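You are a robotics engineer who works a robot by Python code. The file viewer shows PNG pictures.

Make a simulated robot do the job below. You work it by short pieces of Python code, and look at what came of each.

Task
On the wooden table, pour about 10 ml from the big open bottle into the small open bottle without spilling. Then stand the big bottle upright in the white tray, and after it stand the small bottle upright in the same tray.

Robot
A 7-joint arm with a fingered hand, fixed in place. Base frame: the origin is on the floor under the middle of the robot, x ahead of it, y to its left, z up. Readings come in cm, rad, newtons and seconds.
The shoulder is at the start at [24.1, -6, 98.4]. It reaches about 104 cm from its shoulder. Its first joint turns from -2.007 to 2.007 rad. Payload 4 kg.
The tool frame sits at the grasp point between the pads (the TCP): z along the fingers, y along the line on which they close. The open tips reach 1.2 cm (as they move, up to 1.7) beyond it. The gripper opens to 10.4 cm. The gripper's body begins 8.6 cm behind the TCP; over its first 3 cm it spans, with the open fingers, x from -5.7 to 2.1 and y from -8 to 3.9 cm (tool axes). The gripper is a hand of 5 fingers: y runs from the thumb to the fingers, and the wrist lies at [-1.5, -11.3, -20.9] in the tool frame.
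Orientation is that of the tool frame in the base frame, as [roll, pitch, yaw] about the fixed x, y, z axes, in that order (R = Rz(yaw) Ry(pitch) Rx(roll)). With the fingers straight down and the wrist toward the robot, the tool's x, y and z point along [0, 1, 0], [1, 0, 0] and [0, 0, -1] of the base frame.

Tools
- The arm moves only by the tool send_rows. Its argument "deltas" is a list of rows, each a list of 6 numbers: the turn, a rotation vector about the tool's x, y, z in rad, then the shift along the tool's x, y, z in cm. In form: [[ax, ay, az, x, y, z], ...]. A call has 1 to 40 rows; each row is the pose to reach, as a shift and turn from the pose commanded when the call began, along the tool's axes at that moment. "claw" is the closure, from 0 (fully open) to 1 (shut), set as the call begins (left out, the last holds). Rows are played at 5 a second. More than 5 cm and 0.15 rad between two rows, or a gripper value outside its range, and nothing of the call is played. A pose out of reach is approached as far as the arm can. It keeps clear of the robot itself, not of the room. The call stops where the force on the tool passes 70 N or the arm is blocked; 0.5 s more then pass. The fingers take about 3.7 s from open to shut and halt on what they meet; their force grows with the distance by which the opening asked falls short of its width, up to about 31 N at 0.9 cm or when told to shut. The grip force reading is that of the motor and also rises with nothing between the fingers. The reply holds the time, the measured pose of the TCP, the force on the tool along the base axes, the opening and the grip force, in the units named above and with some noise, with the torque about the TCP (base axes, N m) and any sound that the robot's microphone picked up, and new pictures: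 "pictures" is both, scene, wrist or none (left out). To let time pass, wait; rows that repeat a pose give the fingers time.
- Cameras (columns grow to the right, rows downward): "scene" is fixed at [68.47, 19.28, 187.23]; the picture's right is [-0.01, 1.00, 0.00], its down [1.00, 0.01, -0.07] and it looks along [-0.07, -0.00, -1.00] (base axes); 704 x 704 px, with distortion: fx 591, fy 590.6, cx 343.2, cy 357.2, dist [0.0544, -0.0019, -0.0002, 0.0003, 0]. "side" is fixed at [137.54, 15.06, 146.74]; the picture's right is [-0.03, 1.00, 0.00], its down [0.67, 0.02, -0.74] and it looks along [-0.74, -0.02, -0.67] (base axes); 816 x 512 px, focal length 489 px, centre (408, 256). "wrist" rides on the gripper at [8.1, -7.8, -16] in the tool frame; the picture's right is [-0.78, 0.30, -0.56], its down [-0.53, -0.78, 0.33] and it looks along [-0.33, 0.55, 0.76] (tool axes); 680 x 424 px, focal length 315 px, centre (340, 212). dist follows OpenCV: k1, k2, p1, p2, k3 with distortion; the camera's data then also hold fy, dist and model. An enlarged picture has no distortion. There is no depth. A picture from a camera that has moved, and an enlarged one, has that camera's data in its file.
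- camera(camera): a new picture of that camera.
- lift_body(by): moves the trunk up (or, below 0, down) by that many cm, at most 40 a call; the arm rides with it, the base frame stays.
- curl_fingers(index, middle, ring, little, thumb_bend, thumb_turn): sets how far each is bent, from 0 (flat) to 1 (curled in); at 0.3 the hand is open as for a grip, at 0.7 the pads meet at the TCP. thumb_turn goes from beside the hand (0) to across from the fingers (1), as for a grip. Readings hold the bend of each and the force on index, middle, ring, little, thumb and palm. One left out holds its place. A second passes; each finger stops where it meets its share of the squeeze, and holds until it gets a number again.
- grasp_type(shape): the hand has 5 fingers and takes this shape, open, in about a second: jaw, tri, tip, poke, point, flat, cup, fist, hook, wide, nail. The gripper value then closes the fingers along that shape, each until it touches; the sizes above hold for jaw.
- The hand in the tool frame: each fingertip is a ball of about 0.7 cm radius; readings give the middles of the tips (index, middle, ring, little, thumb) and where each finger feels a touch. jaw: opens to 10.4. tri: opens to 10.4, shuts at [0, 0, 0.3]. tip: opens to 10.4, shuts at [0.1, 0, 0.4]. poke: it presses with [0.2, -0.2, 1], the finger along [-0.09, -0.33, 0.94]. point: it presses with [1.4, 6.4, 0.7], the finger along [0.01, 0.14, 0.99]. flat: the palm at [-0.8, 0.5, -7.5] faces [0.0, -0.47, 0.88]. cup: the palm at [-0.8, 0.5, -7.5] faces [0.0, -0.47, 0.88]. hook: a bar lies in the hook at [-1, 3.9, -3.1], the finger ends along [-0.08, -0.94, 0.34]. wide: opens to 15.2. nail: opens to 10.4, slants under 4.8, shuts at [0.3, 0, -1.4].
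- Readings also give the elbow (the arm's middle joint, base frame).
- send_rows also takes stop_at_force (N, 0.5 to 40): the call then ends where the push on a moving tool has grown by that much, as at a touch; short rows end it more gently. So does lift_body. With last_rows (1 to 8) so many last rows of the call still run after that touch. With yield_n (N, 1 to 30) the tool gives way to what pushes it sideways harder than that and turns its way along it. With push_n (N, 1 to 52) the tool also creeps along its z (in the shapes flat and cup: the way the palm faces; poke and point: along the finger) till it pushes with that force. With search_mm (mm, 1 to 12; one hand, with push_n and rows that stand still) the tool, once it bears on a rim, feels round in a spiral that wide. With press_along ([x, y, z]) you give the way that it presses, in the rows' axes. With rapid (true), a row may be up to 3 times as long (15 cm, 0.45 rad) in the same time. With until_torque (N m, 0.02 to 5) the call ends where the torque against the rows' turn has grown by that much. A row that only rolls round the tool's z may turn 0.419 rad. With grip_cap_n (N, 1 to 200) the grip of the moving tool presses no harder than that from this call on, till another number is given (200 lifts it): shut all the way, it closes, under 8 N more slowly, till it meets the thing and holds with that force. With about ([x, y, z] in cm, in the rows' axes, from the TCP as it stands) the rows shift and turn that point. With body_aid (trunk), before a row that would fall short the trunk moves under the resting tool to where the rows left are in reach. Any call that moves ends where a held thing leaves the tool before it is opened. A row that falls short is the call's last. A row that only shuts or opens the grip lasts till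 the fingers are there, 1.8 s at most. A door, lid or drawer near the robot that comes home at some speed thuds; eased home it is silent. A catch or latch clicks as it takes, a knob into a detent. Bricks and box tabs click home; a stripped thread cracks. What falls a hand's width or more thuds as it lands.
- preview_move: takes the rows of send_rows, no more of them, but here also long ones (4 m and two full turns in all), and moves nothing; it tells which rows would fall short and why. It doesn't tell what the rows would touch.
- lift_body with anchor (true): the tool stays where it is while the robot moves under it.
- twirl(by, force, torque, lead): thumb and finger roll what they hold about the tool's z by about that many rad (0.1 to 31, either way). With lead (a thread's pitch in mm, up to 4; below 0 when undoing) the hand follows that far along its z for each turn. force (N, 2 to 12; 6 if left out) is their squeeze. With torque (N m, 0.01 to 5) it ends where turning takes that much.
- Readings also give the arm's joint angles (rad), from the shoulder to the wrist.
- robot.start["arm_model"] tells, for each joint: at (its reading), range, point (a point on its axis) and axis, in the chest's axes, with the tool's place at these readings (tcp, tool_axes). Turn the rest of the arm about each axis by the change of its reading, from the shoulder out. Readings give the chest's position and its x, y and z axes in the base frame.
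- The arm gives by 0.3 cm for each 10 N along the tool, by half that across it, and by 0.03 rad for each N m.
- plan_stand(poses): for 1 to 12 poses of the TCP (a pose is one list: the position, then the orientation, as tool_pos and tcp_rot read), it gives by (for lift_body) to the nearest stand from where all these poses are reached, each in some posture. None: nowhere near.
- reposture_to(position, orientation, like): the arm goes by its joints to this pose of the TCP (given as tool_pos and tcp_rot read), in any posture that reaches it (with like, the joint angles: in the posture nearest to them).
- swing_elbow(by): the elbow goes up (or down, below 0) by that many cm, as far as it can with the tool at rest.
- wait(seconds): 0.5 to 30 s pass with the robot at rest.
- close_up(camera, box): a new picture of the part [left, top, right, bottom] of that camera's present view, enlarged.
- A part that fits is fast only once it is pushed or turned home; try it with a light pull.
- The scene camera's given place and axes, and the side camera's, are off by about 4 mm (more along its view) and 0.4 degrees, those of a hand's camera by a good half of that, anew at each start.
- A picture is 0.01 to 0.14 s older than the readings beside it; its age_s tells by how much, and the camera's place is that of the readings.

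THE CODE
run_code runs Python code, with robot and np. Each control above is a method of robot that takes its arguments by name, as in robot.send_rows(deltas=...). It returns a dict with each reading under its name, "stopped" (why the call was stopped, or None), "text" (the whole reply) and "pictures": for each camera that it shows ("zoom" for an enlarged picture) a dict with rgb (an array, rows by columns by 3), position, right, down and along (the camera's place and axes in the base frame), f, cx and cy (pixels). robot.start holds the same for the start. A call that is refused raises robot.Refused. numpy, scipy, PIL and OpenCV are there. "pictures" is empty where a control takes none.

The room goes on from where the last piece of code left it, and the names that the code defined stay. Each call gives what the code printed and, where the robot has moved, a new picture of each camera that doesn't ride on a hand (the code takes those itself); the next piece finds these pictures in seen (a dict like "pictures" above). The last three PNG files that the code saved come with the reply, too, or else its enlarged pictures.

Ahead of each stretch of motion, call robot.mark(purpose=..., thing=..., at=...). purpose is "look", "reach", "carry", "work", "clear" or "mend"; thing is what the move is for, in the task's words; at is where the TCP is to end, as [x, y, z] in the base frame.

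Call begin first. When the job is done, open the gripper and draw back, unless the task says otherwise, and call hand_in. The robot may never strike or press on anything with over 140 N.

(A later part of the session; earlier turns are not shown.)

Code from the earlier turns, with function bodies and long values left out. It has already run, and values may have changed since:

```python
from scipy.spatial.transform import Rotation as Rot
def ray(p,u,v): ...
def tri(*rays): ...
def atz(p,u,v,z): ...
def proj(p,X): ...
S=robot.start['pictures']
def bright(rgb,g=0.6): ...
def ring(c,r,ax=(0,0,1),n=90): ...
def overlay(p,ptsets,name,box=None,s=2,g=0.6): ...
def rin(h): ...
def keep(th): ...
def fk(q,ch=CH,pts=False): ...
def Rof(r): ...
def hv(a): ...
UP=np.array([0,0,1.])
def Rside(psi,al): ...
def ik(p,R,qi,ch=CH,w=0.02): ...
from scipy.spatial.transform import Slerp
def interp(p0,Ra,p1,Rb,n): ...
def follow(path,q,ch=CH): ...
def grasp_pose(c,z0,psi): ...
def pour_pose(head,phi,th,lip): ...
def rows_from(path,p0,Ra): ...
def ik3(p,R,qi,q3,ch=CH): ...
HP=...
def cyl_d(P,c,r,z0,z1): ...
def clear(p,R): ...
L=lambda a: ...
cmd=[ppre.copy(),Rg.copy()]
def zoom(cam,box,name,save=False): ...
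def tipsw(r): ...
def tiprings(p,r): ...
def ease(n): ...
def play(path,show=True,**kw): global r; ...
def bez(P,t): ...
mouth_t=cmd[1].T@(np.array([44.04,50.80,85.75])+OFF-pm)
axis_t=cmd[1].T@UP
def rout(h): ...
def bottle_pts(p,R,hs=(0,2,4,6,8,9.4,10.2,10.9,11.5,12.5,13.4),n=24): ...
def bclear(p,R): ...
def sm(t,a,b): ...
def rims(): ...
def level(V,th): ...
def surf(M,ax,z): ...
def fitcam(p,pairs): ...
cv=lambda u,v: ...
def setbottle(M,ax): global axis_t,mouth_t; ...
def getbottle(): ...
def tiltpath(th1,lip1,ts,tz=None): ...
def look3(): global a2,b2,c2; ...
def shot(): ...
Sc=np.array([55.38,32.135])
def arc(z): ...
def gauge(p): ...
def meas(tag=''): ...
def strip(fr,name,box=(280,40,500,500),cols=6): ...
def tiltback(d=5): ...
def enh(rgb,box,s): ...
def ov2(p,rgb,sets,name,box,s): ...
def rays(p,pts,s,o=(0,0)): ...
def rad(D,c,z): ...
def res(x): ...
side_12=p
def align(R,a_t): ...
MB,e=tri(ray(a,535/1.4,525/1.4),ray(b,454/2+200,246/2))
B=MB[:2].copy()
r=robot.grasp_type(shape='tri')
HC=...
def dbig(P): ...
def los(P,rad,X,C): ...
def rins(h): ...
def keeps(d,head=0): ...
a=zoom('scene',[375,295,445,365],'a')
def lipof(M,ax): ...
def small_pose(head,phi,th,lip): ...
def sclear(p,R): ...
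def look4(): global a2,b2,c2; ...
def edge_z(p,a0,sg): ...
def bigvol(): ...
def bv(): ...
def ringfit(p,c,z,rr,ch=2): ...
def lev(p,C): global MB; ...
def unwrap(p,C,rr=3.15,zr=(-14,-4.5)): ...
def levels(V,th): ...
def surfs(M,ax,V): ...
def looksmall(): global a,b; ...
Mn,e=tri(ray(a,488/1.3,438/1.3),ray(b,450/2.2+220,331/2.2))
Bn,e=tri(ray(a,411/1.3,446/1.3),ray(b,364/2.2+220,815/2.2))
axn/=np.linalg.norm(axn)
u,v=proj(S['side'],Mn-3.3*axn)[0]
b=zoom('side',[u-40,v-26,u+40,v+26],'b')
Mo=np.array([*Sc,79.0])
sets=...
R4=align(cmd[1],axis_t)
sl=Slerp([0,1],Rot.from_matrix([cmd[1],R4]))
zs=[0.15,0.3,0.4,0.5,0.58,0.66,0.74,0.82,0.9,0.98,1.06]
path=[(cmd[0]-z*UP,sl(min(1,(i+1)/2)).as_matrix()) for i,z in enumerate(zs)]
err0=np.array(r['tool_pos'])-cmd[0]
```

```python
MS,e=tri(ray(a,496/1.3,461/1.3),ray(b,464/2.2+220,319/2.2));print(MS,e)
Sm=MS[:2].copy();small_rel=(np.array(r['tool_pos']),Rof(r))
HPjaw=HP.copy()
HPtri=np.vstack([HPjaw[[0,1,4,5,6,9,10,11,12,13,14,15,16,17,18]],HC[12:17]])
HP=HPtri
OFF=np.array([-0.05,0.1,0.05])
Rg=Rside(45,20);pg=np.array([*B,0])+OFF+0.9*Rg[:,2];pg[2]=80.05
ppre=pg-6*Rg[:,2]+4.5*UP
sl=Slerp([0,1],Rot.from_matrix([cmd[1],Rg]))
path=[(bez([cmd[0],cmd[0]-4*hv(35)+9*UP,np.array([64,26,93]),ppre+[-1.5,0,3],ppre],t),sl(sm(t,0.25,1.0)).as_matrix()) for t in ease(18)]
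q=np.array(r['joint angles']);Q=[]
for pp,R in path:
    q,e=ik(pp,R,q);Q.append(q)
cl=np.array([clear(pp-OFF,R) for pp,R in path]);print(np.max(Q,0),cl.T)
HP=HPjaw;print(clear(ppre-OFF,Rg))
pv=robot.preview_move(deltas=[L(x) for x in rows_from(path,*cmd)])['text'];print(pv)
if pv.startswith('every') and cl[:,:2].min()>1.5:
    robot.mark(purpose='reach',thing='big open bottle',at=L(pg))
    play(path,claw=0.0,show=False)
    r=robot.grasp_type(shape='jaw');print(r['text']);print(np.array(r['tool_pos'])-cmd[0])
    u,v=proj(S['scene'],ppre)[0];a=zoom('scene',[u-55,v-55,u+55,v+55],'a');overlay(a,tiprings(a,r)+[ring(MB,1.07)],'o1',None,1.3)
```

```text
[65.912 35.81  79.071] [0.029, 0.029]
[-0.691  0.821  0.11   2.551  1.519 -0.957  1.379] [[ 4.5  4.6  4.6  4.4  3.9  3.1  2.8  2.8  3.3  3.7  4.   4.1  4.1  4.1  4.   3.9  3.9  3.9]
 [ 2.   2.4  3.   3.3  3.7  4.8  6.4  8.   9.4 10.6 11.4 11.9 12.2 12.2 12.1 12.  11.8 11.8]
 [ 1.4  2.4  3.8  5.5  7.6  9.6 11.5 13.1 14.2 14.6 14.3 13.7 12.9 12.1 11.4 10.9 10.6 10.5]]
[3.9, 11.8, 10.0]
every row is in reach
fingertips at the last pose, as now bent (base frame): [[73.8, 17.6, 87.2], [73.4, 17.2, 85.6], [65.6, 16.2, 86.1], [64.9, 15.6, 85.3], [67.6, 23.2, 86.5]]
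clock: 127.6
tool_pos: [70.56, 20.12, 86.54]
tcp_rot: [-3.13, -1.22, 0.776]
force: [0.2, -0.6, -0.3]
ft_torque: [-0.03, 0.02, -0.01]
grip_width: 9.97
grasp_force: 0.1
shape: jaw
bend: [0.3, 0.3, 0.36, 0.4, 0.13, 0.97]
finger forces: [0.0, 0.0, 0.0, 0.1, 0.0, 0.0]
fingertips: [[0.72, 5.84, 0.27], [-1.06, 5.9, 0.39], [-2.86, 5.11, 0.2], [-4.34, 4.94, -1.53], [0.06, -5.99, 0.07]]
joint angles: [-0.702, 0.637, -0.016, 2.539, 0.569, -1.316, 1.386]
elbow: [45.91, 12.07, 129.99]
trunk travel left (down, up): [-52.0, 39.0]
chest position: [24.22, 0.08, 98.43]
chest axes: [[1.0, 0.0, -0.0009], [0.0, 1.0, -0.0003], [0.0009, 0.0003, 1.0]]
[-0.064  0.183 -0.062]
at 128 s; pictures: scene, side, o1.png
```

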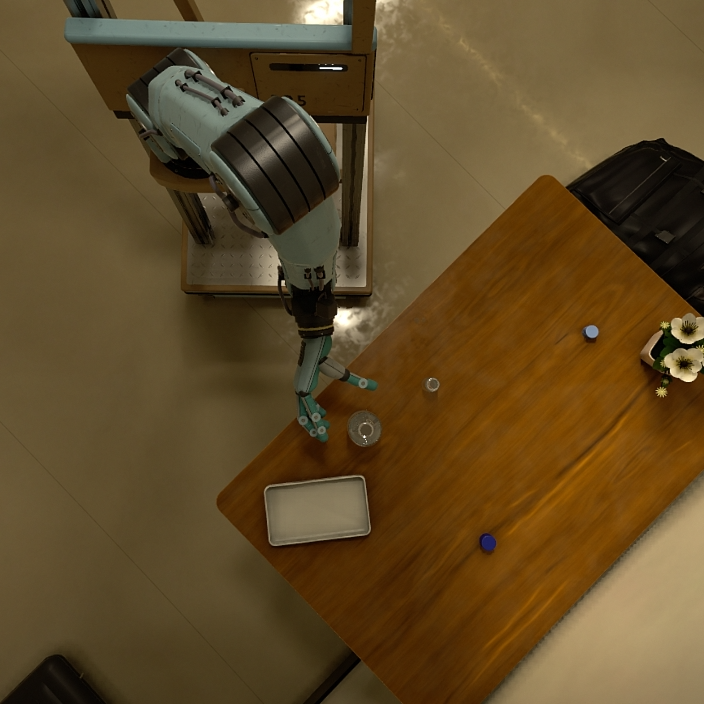

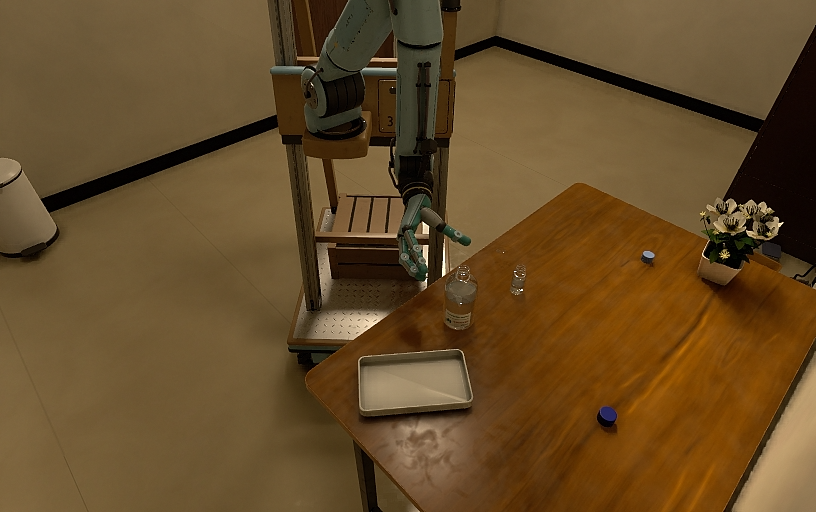

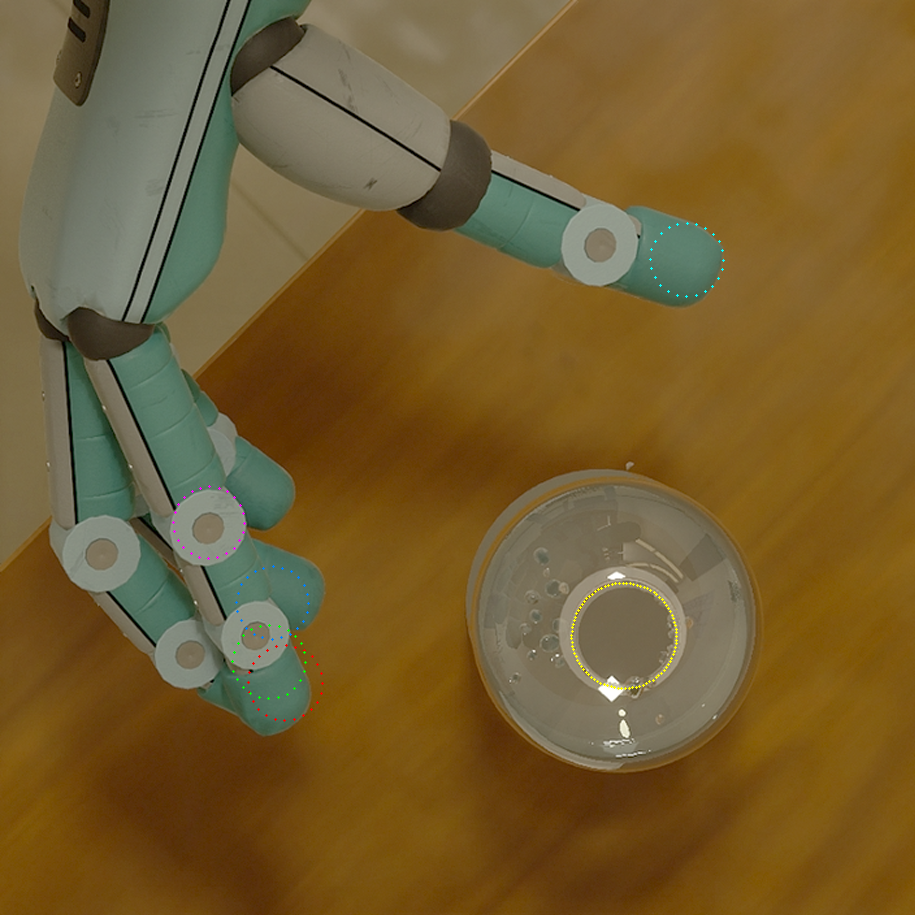

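```python
pgc=pg-np.array([-0.06,0.15,-0.04])
path=[(bez([cmd[0],pgc-2.5*Rg[:,2]+1.0*UP,pgc],t),Rg) for t in ease(10)]
play(path,claw=0.0)
if r['stopped'] is None and max(r['finger forces'])<0.6:
    play([(pgc,Rg)]*2,claw=1.0,grip_cap_n=20)
def lookbig(M,ax):
    global a,b
    sets=[ring(M,1.07,ax,30),ring(M-13.2*ax,3.1,ax,60),ring(M-4.15*ax,3.15,ax,60)]
    u,v=proj(S['scene'],M-6*ax)[0];a=zoom('scene',[u-45,v-45,u+45,v+45],'a');overlay(a,sets,'o1',None,1.4)
    u,v=proj(S['side'],M-6.5*ax)[0];b=zoom('side',[u-70,v-52,u+70,v+52],'b');overlay(b,sets,'o2',[150,0,670,512],2)
lookbig(MB,UP)
```

```text
clock: 130.0
tool_pos: [74.55, 23.81, 80.1]
tcp_rot: [-3.135, -1.22, 0.779]
force: [-0.3, -0.9, -0.2]
ft_torque: [-0.01, -0.03, 0.01]
grip_width: 9.72
grasp_force: 0.0
shape: jaw
bend: [0.3, 0.3, 0.3, 0.3, 0.35, 0.97]
finger forces: [0.1, 0.0, 0.0, 0.0, 0.0, 0.1]
fingertips: [[0.72, 5.84, 0.27], [-1.06, 5.9, 0.39], [-2.79, 5.85, 0.03], [-4.32, 5.68, -1.98], [-0.01, -5.91, 0.07]]
joint angles: [-0.716, 0.843, -0.019, 2.344, 0.581, -1.321, 1.396]
elbow: [50.01, 16.4, 123.53]
joints allow a turn about the tool's z of: [3.665, -2.094]
trunk travel left (down, up): [-52.0, 39.0]
chest position: [24.22, 0.09, 98.45]
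chest axes: [[1.0, 0.0, -0.001], [0.0, 1.0, -0.0004], [0.001, 0.0004, 1.0]]
err [-0.121  0.037  0.01 ] [ 0.     0.003 -0.   ]
clock: 133.0
tool_pos: [74.57, 23.8, 80.13]
tcp_rot: [-3.136, -1.22, 0.783]
force: [0.4, -0.3, 0.2]
mean force: [0.06, 0.01, 0.1]
ft_torque: [-0.1, -0.05, -0.01]
grip_width: 4.69
grasp_force: 20.0
shape: jaw
bend: [0.54, 0.52, 0.51, 0.56, 0.51, 1.0]
finger forces: [9.6, 5.8, 3.3, 1.5, 19.6, 0.0]
fingertips: [[0.66, 2.83, 0.4], [-1.08, 3.1, 0.4], [-2.69, 3.19, 0.11], [-4.29, 2.87, -1.27], [0.1, -3.62, 0.3]]
touch: [[0.43, 2.39, 0.29], [-1.26, 2.52, 0.24], [-2.73, 2.7, 0.12], [-4.17, 2.41, -0.87], [0.01, -3.13, 0.14]]
joint angles: [-0.716, 0.843, -0.021, 2.344, 0.581, -1.321, 1.395]
elbow: [50.01, 16.4, 123.53]
joints allow a turn about the tool's z of: [3.665, -2.094]
trunk travel left (down, up): [-52.0, 39.0]
chest position: [24.22, 0.08, 98.45]
chest axes: [[1.0, 0.0, -0.001], [0.0, 1.0, -0.0004], [0.001, 0.0004, 1.0]]
err [-0.101  0.027  0.04 ] [0.    0.003 0.003]
at 133 s; pictures: scene, side, o1.png, o2.png
```

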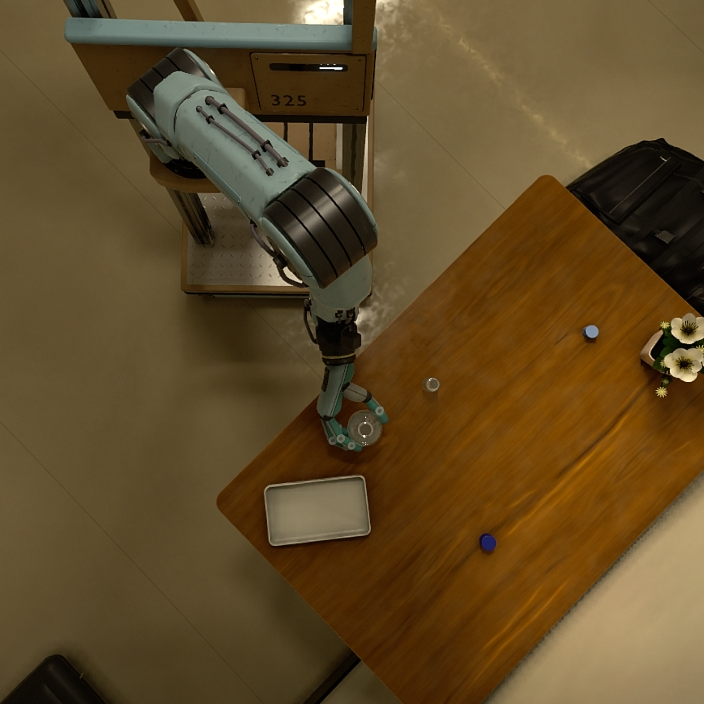

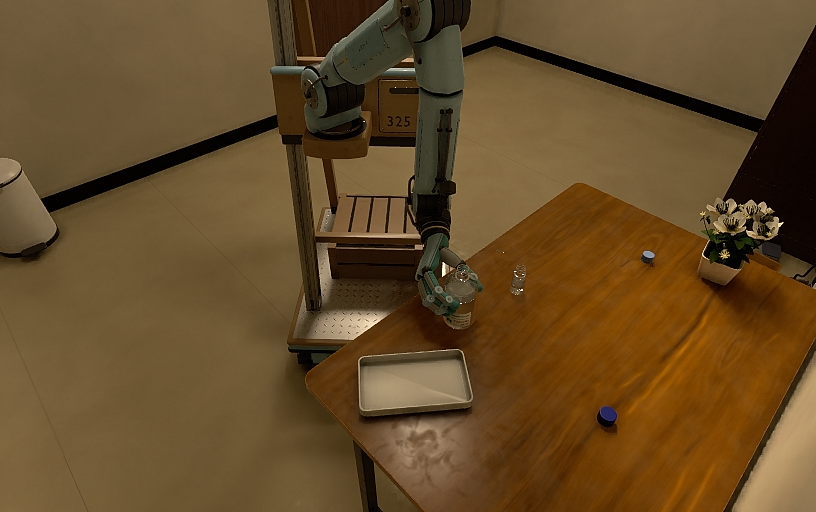

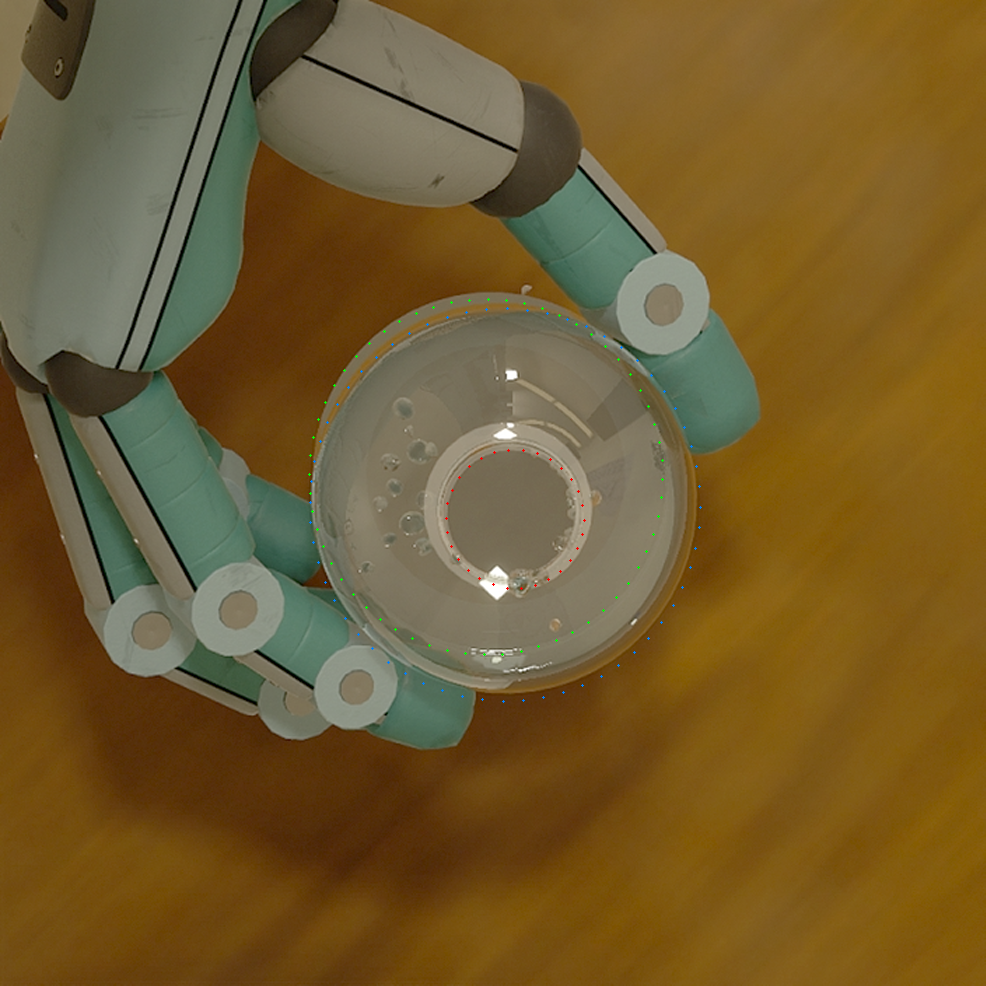

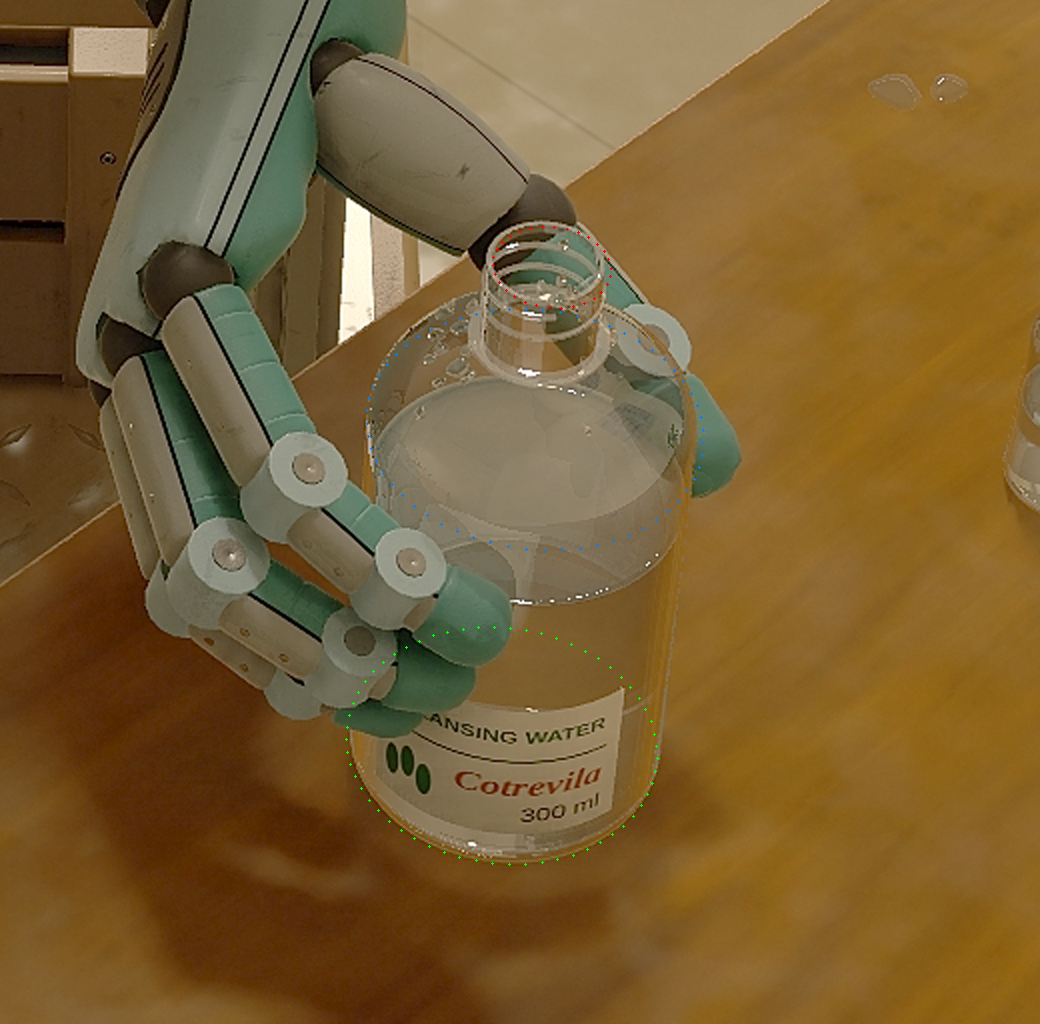

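```python
setbottle(MB+[-0.1,-0.06,0],UP)
TC=np.array([89.56,14.69]);TL=np.array([-0.119,0.993])
BT=TC+4.3*TL;ST=TC-5.0*TL
M0,_=getbottle();pt=cmd[0]+np.array([*(BT-M0[:2]),0]);pth=pt+1.1*UP
path=[(bez([cmd[0],cmd[0]+6*UP,(cmd[0]+pt)/2+6*UP,pt+7*UP,pt+4*UP,pth],t),Rg) for t in ease(18)]
TS=np.array([TL[1],-TL[0]])
rim=np.vstack([np.linspace(TC+a0*9.3*TL+b0*5.4*TS,TC+a1*9.3*TL+b1*5.4*TS,60) for (a0,b0),(a1,b1) in [((-1,-1),(1,-1)),((1,-1),(1,1)),((1,1),(-1,1)),((-1,1),(-1,-1))]]);rim=np.c_[rim,np.full(len(rim),75.05)]
def rimclear(p,R,rad,h):
    M=p+R@mouth_t-OFF;return round(float(cyl_d(rim,M[:2],rad,M[2]-h,M[2]).min()-0.2),1)
rc=[rimclear(*x,3.15,13.45) for x in path];print(rc)
pv=robot.preview_move(deltas=[L(x) for x in rows_from(path,*cmd)])['text'];print(pv)
if pv.startswith('every') and min(rc)>1.2:
    robot.mark(purpose='carry',thing='big open bottle',at=L(pt+0.3*UP))
    play(path)
    if r['stopped'] is None:
        err0=np.array(r['tool_pos'])-cmd[0];Rk=cmd[1].copy()
        play([(cmd[0]-z*UP,Rg) for z in [0.2,0.38,0.52,0.64,0.75,0.85,0.95,1.05,1.15,1.25,1.35,1.45]],stop_at_force=3.0)
        if r['stopped']: cmd[0]=cmd[0]-err0*[1,1,0];cmd[1]=Rk
    lookbig(*getbottle())
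```

```text
[5.8, 5.7, 5.4, 4.8, 4.0, 3.1, 2.8, 3.1, 3.1, 2.9, 2.5, 2.2, 1.9, 1.7, 1.6, 1.7, 1.7, 1.7]
every row is in reach
fingertips at the last pose, as now bent (base frame): [[91.9, 18.1, 81.5], [91.7, 17.5, 79.9], [91.1, 16.8, 78.6], [89.7, 15.9, 77.5], [87.2, 22.4, 81.1]]
clock: 137.1
tool_pos: [89.53, 19.65, 81.06]
tcp_rot: [-3.125, -1.221, 0.771]
force: [0.2, -1.2, -2.2]
ft_torque: [0.02, -0.02, 0.01]
grip_width: 4.62
grasp_force: 20.0
shape: jaw
bend: [0.54, 0.52, 0.51, 0.56, 0.51, 1.0]
finger forces: [9.4, 5.7, 3.8, 1.0, 20.6, 0.0]
fingertips: [[0.45, 2.81, 0.39], [-1.08, 3.1, 0.4], [-2.77, 3.19, -0.01], [-4.29, 2.87, -1.27], [0.05, -3.6, 0.31]]
touch: [[0.51, 2.42, 0.36], [-1.22, 2.59, 0.16], [-2.72, 2.72, 0.07], [-4.1, 2.41, -0.92], [0.08, -3.05, 0.22]]
joint angles: [-0.504, 0.873, -0.098, 2.046, 0.34, -1.054, 1.356]
elbow: [55.02, 10.61, 122.67]
joints allow a turn about the tool's z of: [5.76, -5.411]
trunk travel left (down, up): [-52.0, 39.0]
chest position: [24.25, 0.08, 98.38]
chest axes: [[1.0, 0.0, -0.0012], [0.0, 1.0, -0.0003], [0.0012, 0.0003, 1.0]]
err [-0.226  0.082 -0.13 ] [0.004 0.005 0.001]
STOPPED stopped in row 7: the force on the tool changed by as much as was asked; the commanded pose now lies on the row's line, as far along as the tool got
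clock: 139.0
tool_pos: [89.7, 19.54, 80.41]
tcp_rot: [-3.131, -1.219, 0.776]
force: [0.4, 0.3, -0.4]
ft_torque: [-0.04, 0.02, -0.05]
grip_width: 4.62
grasp_force: 20.6
shape: jaw
bend: [0.54, 0.52, 0.51, 0.56, 0.51, 1.0]
finger forces: [9.6, 5.5, 3.7, 1.2, 20.6, 0.0]
fingertips: [[0.67, 2.83, 0.42], [-1.08, 3.1, 0.4], [-2.7, 3.11, -0.01], [-4.14, 2.83, -1.12], [0.05, -3.6, 0.31]]
touch: [[0.57, 2.4, 0.36], [-1.17, 2.58, 0.17], [-2.74, 2.77, 0.11], [-4.12, 2.35, -0.91], [-0.01, -3.08, 0.23]]
joint angles: [-0.501, 0.885, -0.096, 2.042, 0.337, -1.063, 1.358]
elbow: [55.37, 10.55, 122.24]
joints allow a turn about the tool's z of: [5.934, -5.411]
trunk travel left (down, up): [-51.9, 39.1]
chest position: [24.24, 0.08, 98.38]
chest axes: [[1.0, 0.0, -0.0011], [0.0, 1.0, -0.0003], [0.0011, 0.0003, 1.0]]
stopped in row 7: the force on the tool changed by as much as was asked; the commanded pose now lies on the row's line, as far along as the tool got
err [0. 0. 0.] [0. 0. 0.]
at 139 s; pictures: scene, side, o1.png, o2.png
```

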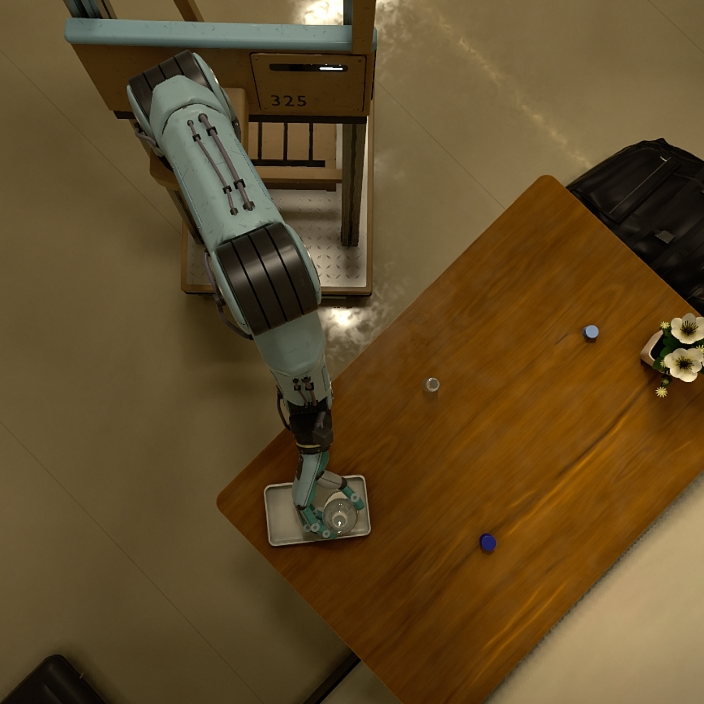

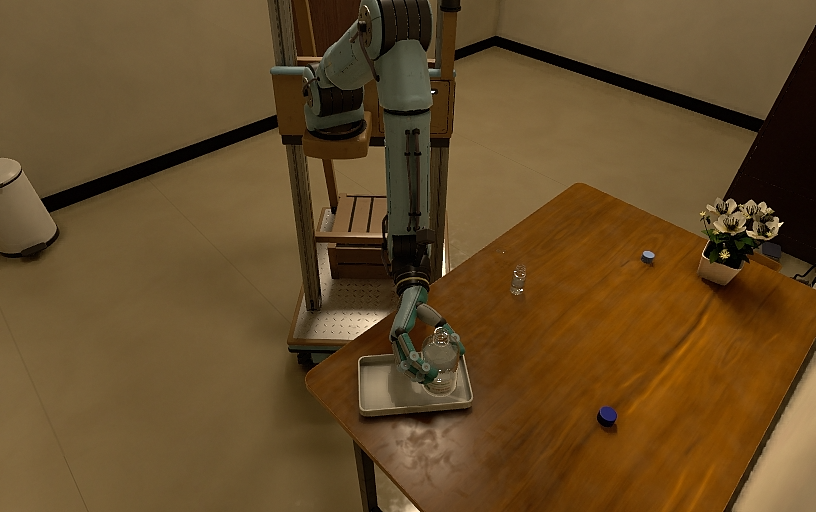

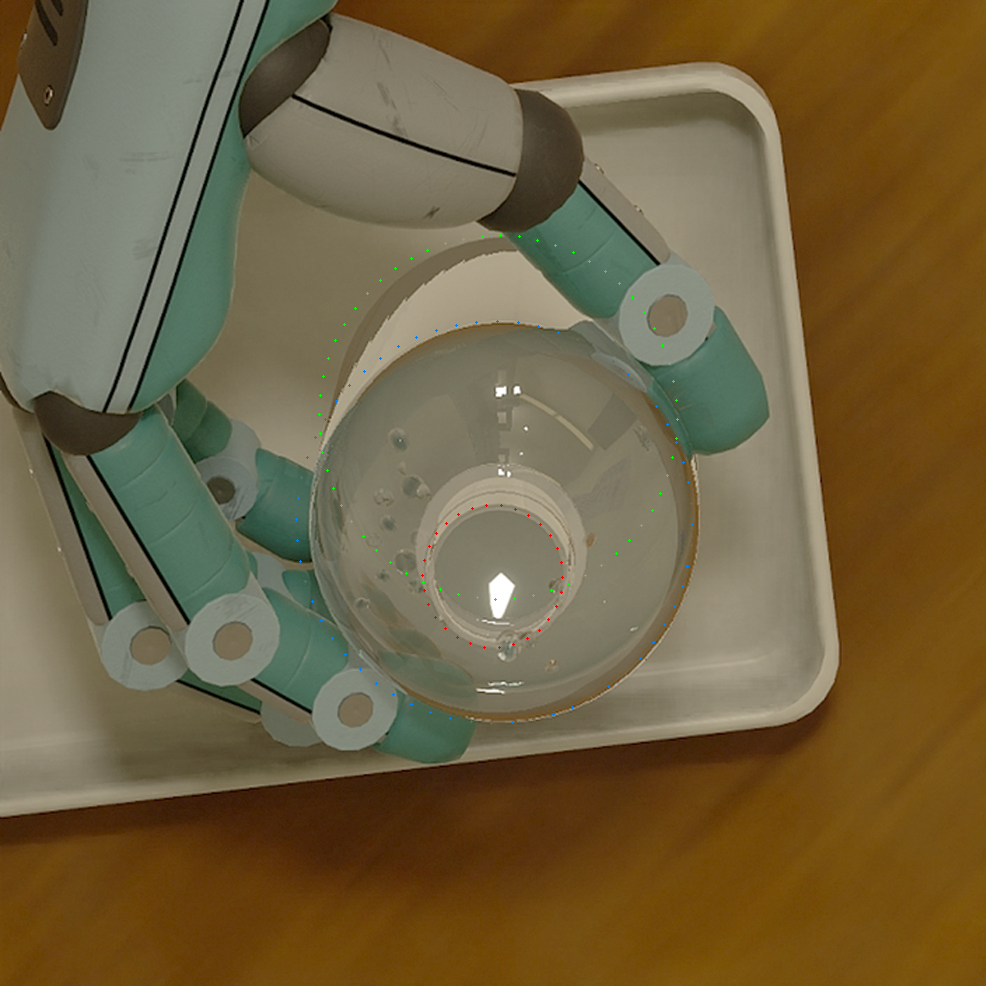

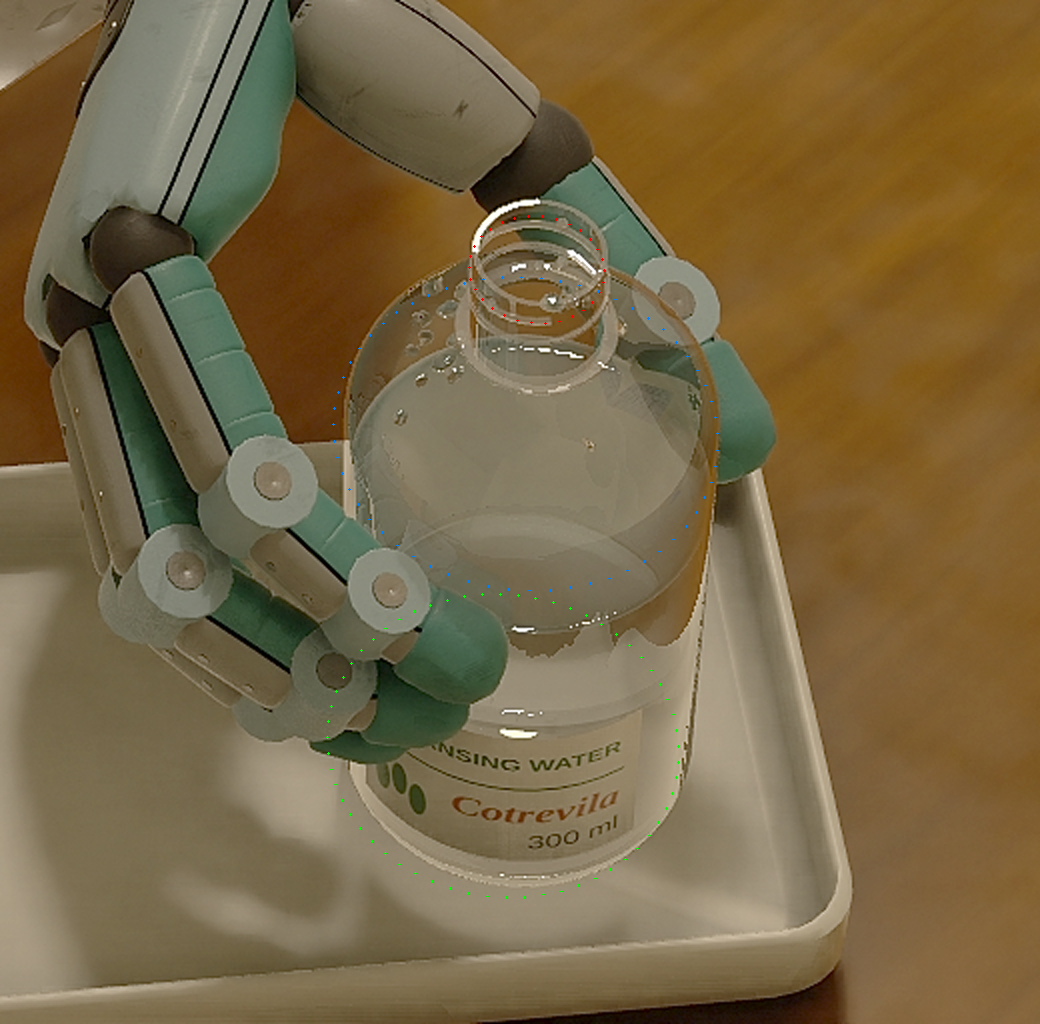

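```python
robot.mark(purpose='clear',thing='big open bottle',at=L(cmd[0]))
play([(cmd[0],cmd[1])]*2,claw=0.0)
lookbig(*getbottle())
B=np.array([89.25,18.98])
HO=HC.copy();HO[:4,1]-=[2.0,1.3,1.0,0.7];HO[5:8,1]+=[2.0,1.2,0.4];HO[9:12,1]+=[2.0,1.3,0.6]
def trayclear(H,p,R):
    P=H[:,:3]@R.T+p
    return round(float((np.linalg.norm(P[:,None]-rim[None],axis=2).min(1)-H[:,3]).min()),1),round(float((np.minimum(cyl_d(P,B,3.15,73,84.5),cyl_d(P,B,1.3,73,86.8))-H[:,3]).min()),1)
for al in (45,55,65):
    for psi in (35,50,65,80):
        R=Rside(psi,al);pp=np.array([*ST,73.3+2.9]);print(al,psi,trayclear(HC,pp,R),trayclear(HO,pp,R))
```

```text
clock: 141.1
tool_pos: [89.51, 19.56, 80.52]
tcp_rot: [-3.125, -1.221, 0.771]
force: [-0.7, -0.3, 0.0]
mean force: [0.43, 0.01, 0.03]
ft_torque: [0.03, 0.01, 0.03]
grip_width: 10.21
grasp_force: 0.1
shape: jaw
bend: [0.31, 0.3, 0.3, 0.3, 0.3, 0.97]
finger forces: [0.0, 0.0, 0.1, 0.0, 0.0, 0.0]
fingertips: [[0.54, 5.79, 0.35], [-1.07, 5.9, 0.4], [-2.84, 5.96, 0.09], [-4.29, 5.71, -2.0], [0.0, -5.99, 0.13]]
joint angles: [-0.501, 0.885, -0.096, 2.044, 0.337, -1.065, 1.358]
elbow: [55.33, 10.7, 122.33]
joints allow a turn about the tool's z of: [5.934, -5.411]
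trunk travel left (down, up): [-51.9, 39.1]
chest position: [24.24, 0.07, 98.39]
chest axes: [[1.0, 0.0, -0.0011], [0.0, 1.0, -0.0002], [0.0011, 0.0002, 1.0]]
err [-0.416  0.102  0.11 ] [0.004 0.005 0.001]
45 35 (0.0, 3.4) (-0.2, 1.9)
45 50 (0.3, 3.8) (-0.1, 2.8)
45 65 (0.6, 4.2) (0.2, 3.8)
45 80 (0.9, 4.8) (0.2, 4.9)
55 35 (0.2, 3.4) (-0.2, 1.9)
55 50 (0.4, 3.8) (0.1, 2.8)
55 65 (0.8, 4.3) (0.3, 3.9)
55 80 (1.3, 4.8) (0.3, 4.9)
65 35 (0.3, 3.2) (-0.2, 2.0)
65 50 (0.5, 3.8) (0.2, 2.9)
65 65 (0.9, 4.3) (0.5, 3.9)
65 80 (1.4, 4.8) (0.5, 5.0)
at 141 s; pictures: scene, side, o1.png, o2.png
```

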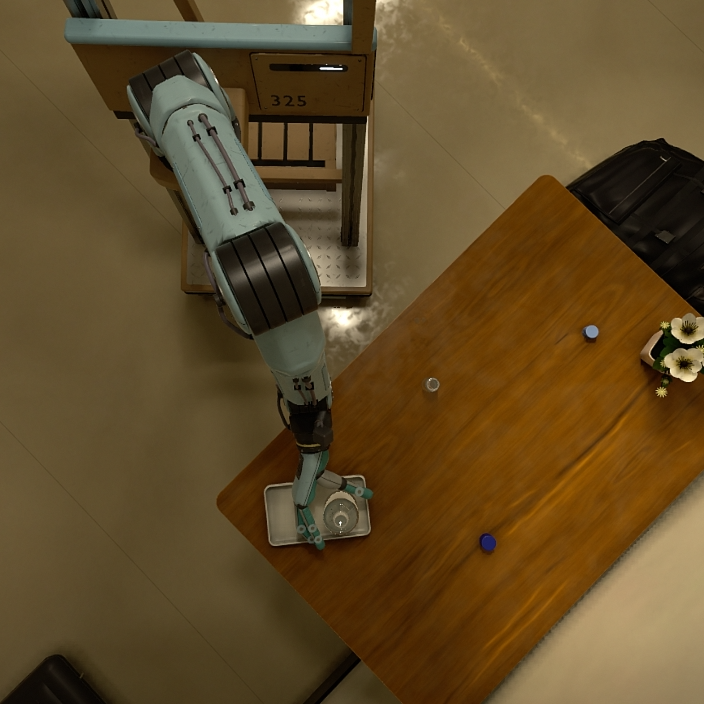

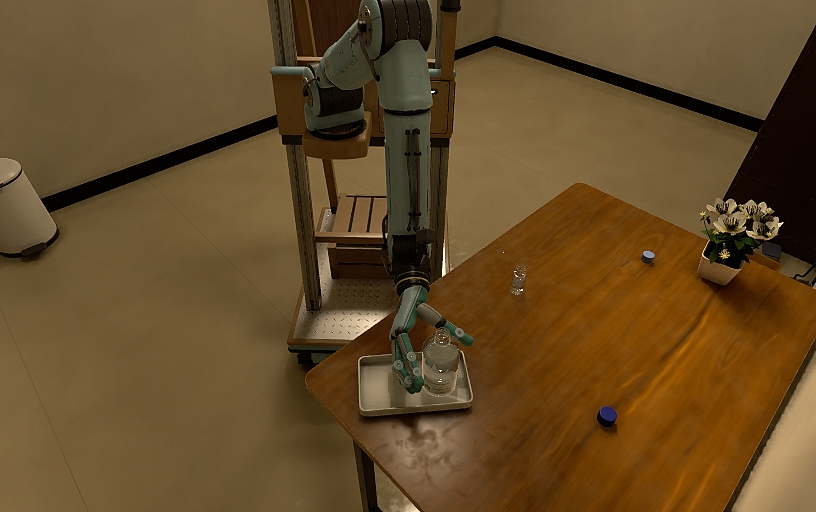

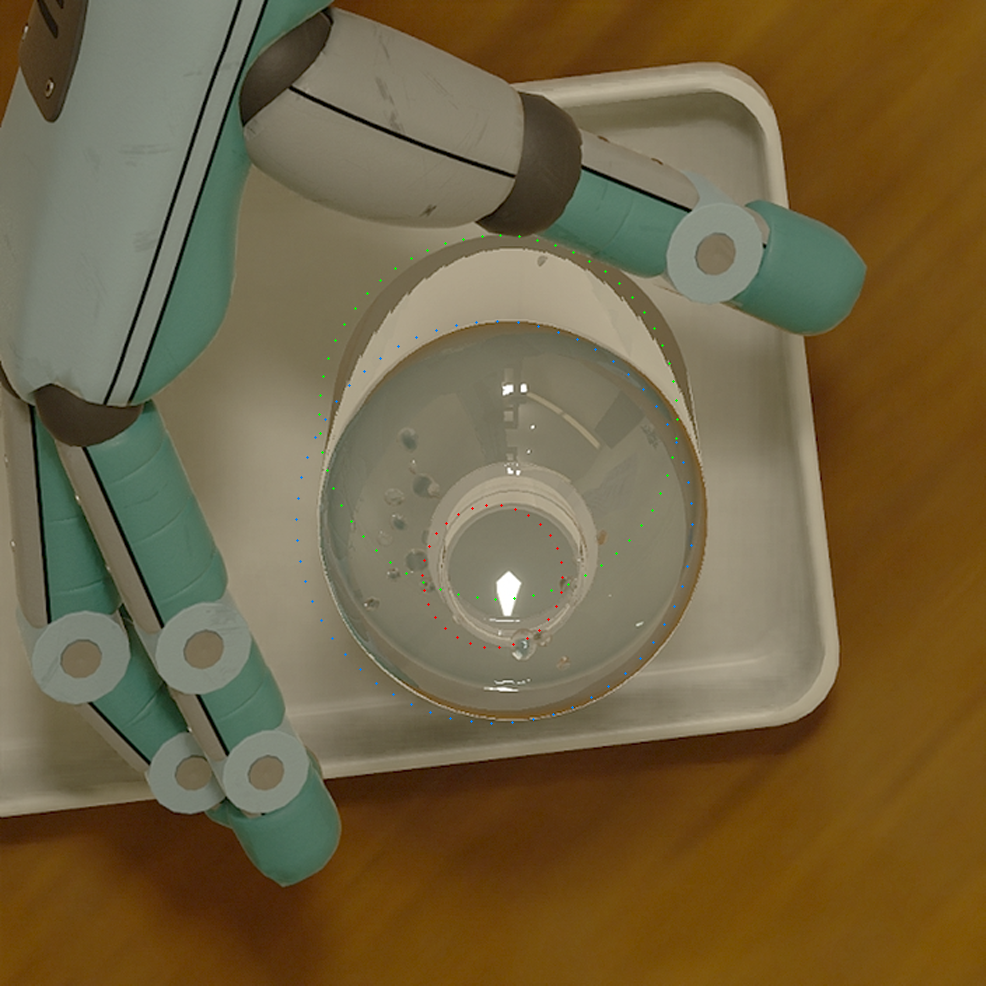

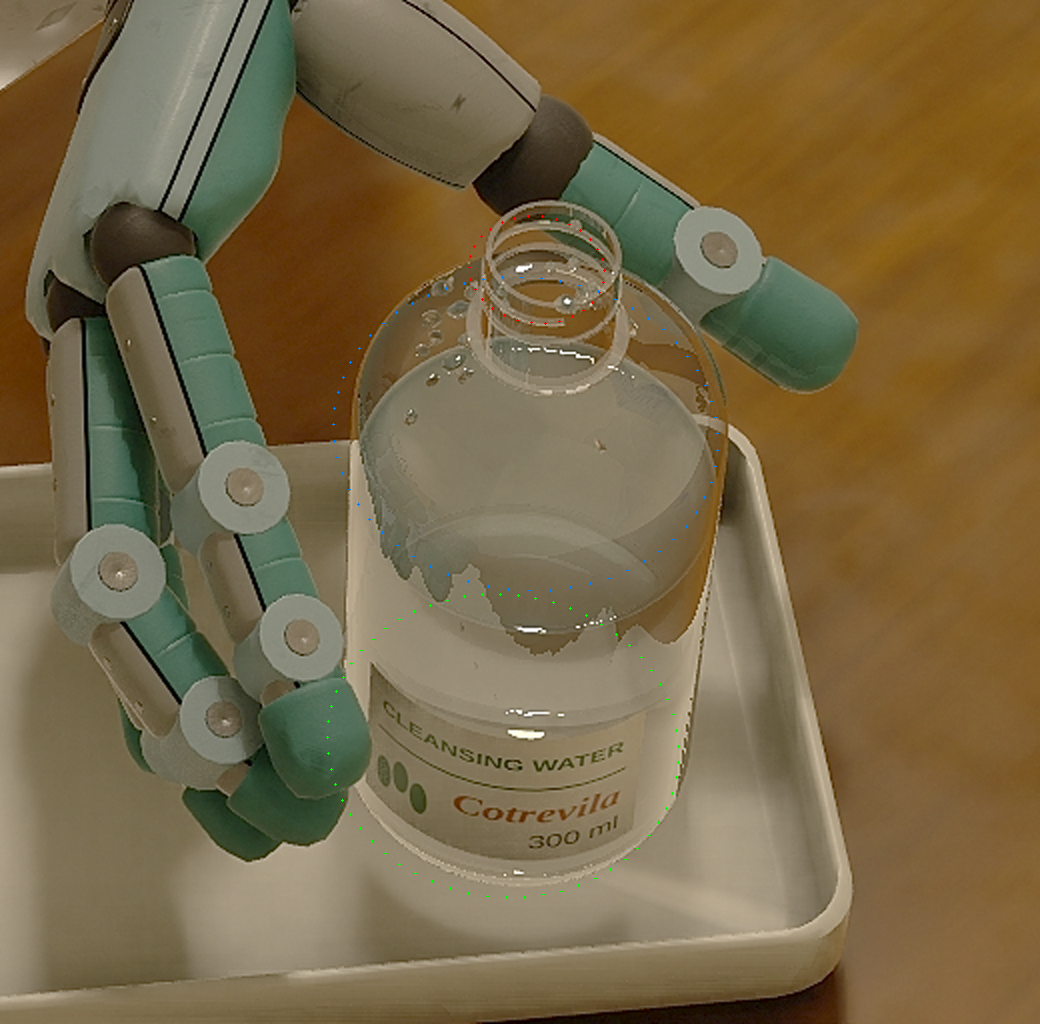

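```python
MB,e=tri(ray(a,512/1.4,574/1.4),ray(b,553/2+150,254/2));print(MB,e);B=MB[:2].copy()
cmd[0]=np.array([pt[0],pt[1],80.55])
ST=np.array([88.9,10.6]);Rs2=Rside(70,58)
pp=np.array([*ST,73.3+3.15]);print('tray clr',trayclear(HC,pp,Rs2),trayclear(HO,pp,Rs2))
OFF=np.array([-0.08,0.12,0.3])
psg=np.array([*Sm,MS[2]-6.6+3.15])+OFF-0.15*hv(70);ppre=psg-4*Rs2[:,2]+4*UP
sl=Slerp([0,1],Rot.from_matrix([cmd[1],Rs2]))
path=[(bez([cmd[0],cmd[0]-8*hv(45)+7*UP,np.array([79,18,93]),ppre+[1.5,-2,8],ppre],t),sl(sm(t,0.15,0.95)).as_matrix()) for t in ease(20)]
HP=HPjaw
cl=np.array([clear(pp-OFF,R) for pp,R in path]);print(cl.T,[trayclear(HP,pp,R)[0] for pp,R in path[:6]])
pv=robot.preview_move(deltas=[L(x) for x in rows_from(path,*cmd)])['text'];print(pv)
if pv.startswith('every') and cl[:,:2].min()>0.9:
    robot.mark(purpose='reach',thing='small open bottle',at=L(psg))
    play(path,show=False)
    r=robot.grasp_type(shape='tri');print(r['text']);print(np.array(r['tool_pos'])-cmd[0])
    u,v=proj(S['side'],ppre-2*UP)[0];b=zoom('side',[u-70,v-50,u+70,v+50],'b');overlay(b,tiprings(b,r)+[ring(MS,.91)],'o1',None,1.5)
```

```text
[89.138 19.127 86.762] [0.024, 0.024]
tray clr (1.9, 4.0) (0.5, 4.1)
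[[ 0.9  1.1  1.6  2.   2.   2.1  2.5  3.3  4.2  5.5  7.1  9.1 11.1 13.  14.5 15.6 16.4 16.8 17.1 17.1]
 [17.3 17.9 18.7 19.6 19.9 19.3 18.5 17.3 15.8 14.2 12.5 11.   9.7  8.6  7.7  6.9  6.3  5.8  5.4  5.3]
 [ 3.9  4.5  5.4  6.5  7.8  9.2 10.6 12.  13.2 14.2 14.7 14.6 14.2 13.4 12.4 11.3 10.2  9.2  8.6  8.4]] [2.8, 3.5, 4.2, 4.9, 6.1, 7.0]
every row is in reach
fingertips at the last pose, as now bent (base frame): [[70.5, 32.5, 83.4], [70.1, 31.2, 82.4], [69.7, 29.7, 81.8], [68.6, 27.6, 82.7], [59.2, 36.0, 83.3]]
at 141 s; pictures: scene, side
```

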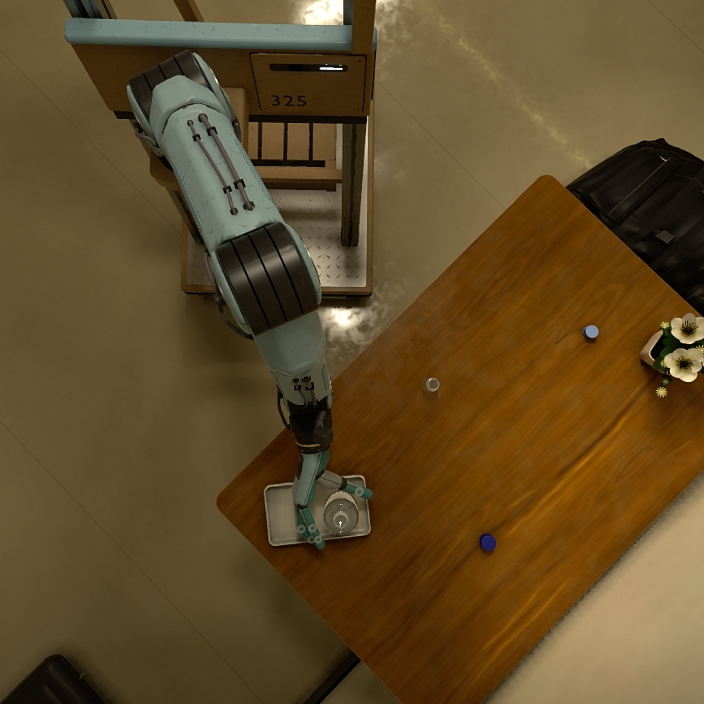

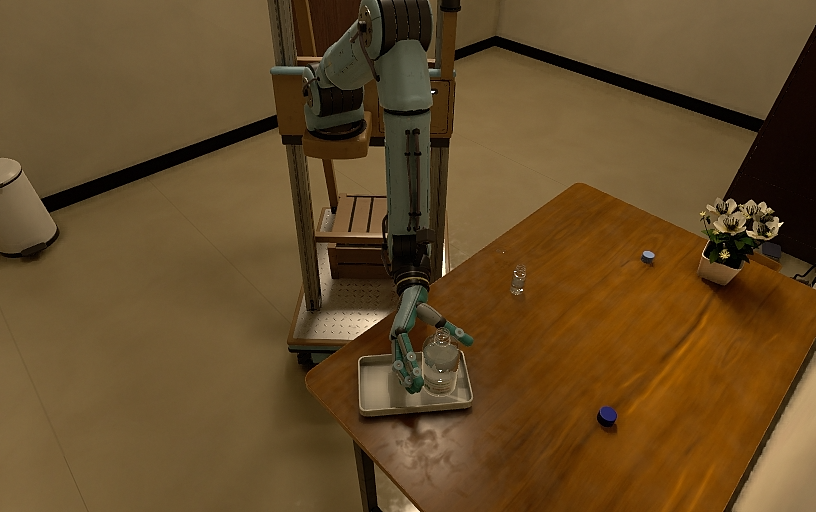

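```python
robot.mark(purpose='reach',thing='small open bottle',at=L(psg))
play(path,show=False)
r=robot.grasp_type(shape='tri');print(r['text']);print(np.array(r['tool_pos'])-cmd[0])
u,v=proj(S['side'],ppre-2*UP)[0];b=zoom('side',[u-70,v-50,u+70,v+50],'b');overlay(b,tiprings(b,r)+[ring(MS,.91)],'o1',None,1.5)
P=HO[:,:3]@Rs2.T+psg-OFF
print((np.minimum(cyl_d(P,Sm,1.42,72,77),cyl_d(P,Sm,1.0,72,79.1))-HO[:,3]).round(1))
```

```text
clock: 146.4
tool_pos: [64.93, 33.82, 83.43]
tcp_rot: [-3.136, -0.558, 1.222]
force: [-0.5, 0.3, 0.2]
ft_torque: [0.01, 0.02, 0.0]
grip_width: 10.21
grasp_force: 0.0
shape: tri
bend: [0.31, 0.3, 0.92, 0.92, 0.3, 0.97]
finger forces: [0.1, 0.0, 0.0, 0.0, 0.0, 0.1]
fingertips: [[0.78, 5.76, 0.26], [-0.89, 5.82, 0.49], [-2.45, -0.76, -5.03], [-3.61, -0.86, -5.51], [0.02, -6.05, 0.21]]
joint angles: [-1.07, 0.499, -0.209, 2.269, 0.887, -0.475, 0.496]
elbow: [36.43, 14.37, 133.71]
trunk travel left (down, up): [-51.9, 39.1]
chest position: [24.22, 0.09, 98.39]
chest axes: [[1.0, 0.0, -0.0009], [0.0, 1.0, -0.0004], [0.0009, 0.0004, 1.0]]
[-0.126  0.023  0.117]
[ 1.8  2.   2.2  2.3  2.5  2.   2.3  2.8  3.9  2.   3.1  4.2  3.3  1.8  2.7  4.2  3.5  6.9  3.8  5.8  9.8 15.5 14.8]
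at 146 s; pictures: scene, side, o1.png
```

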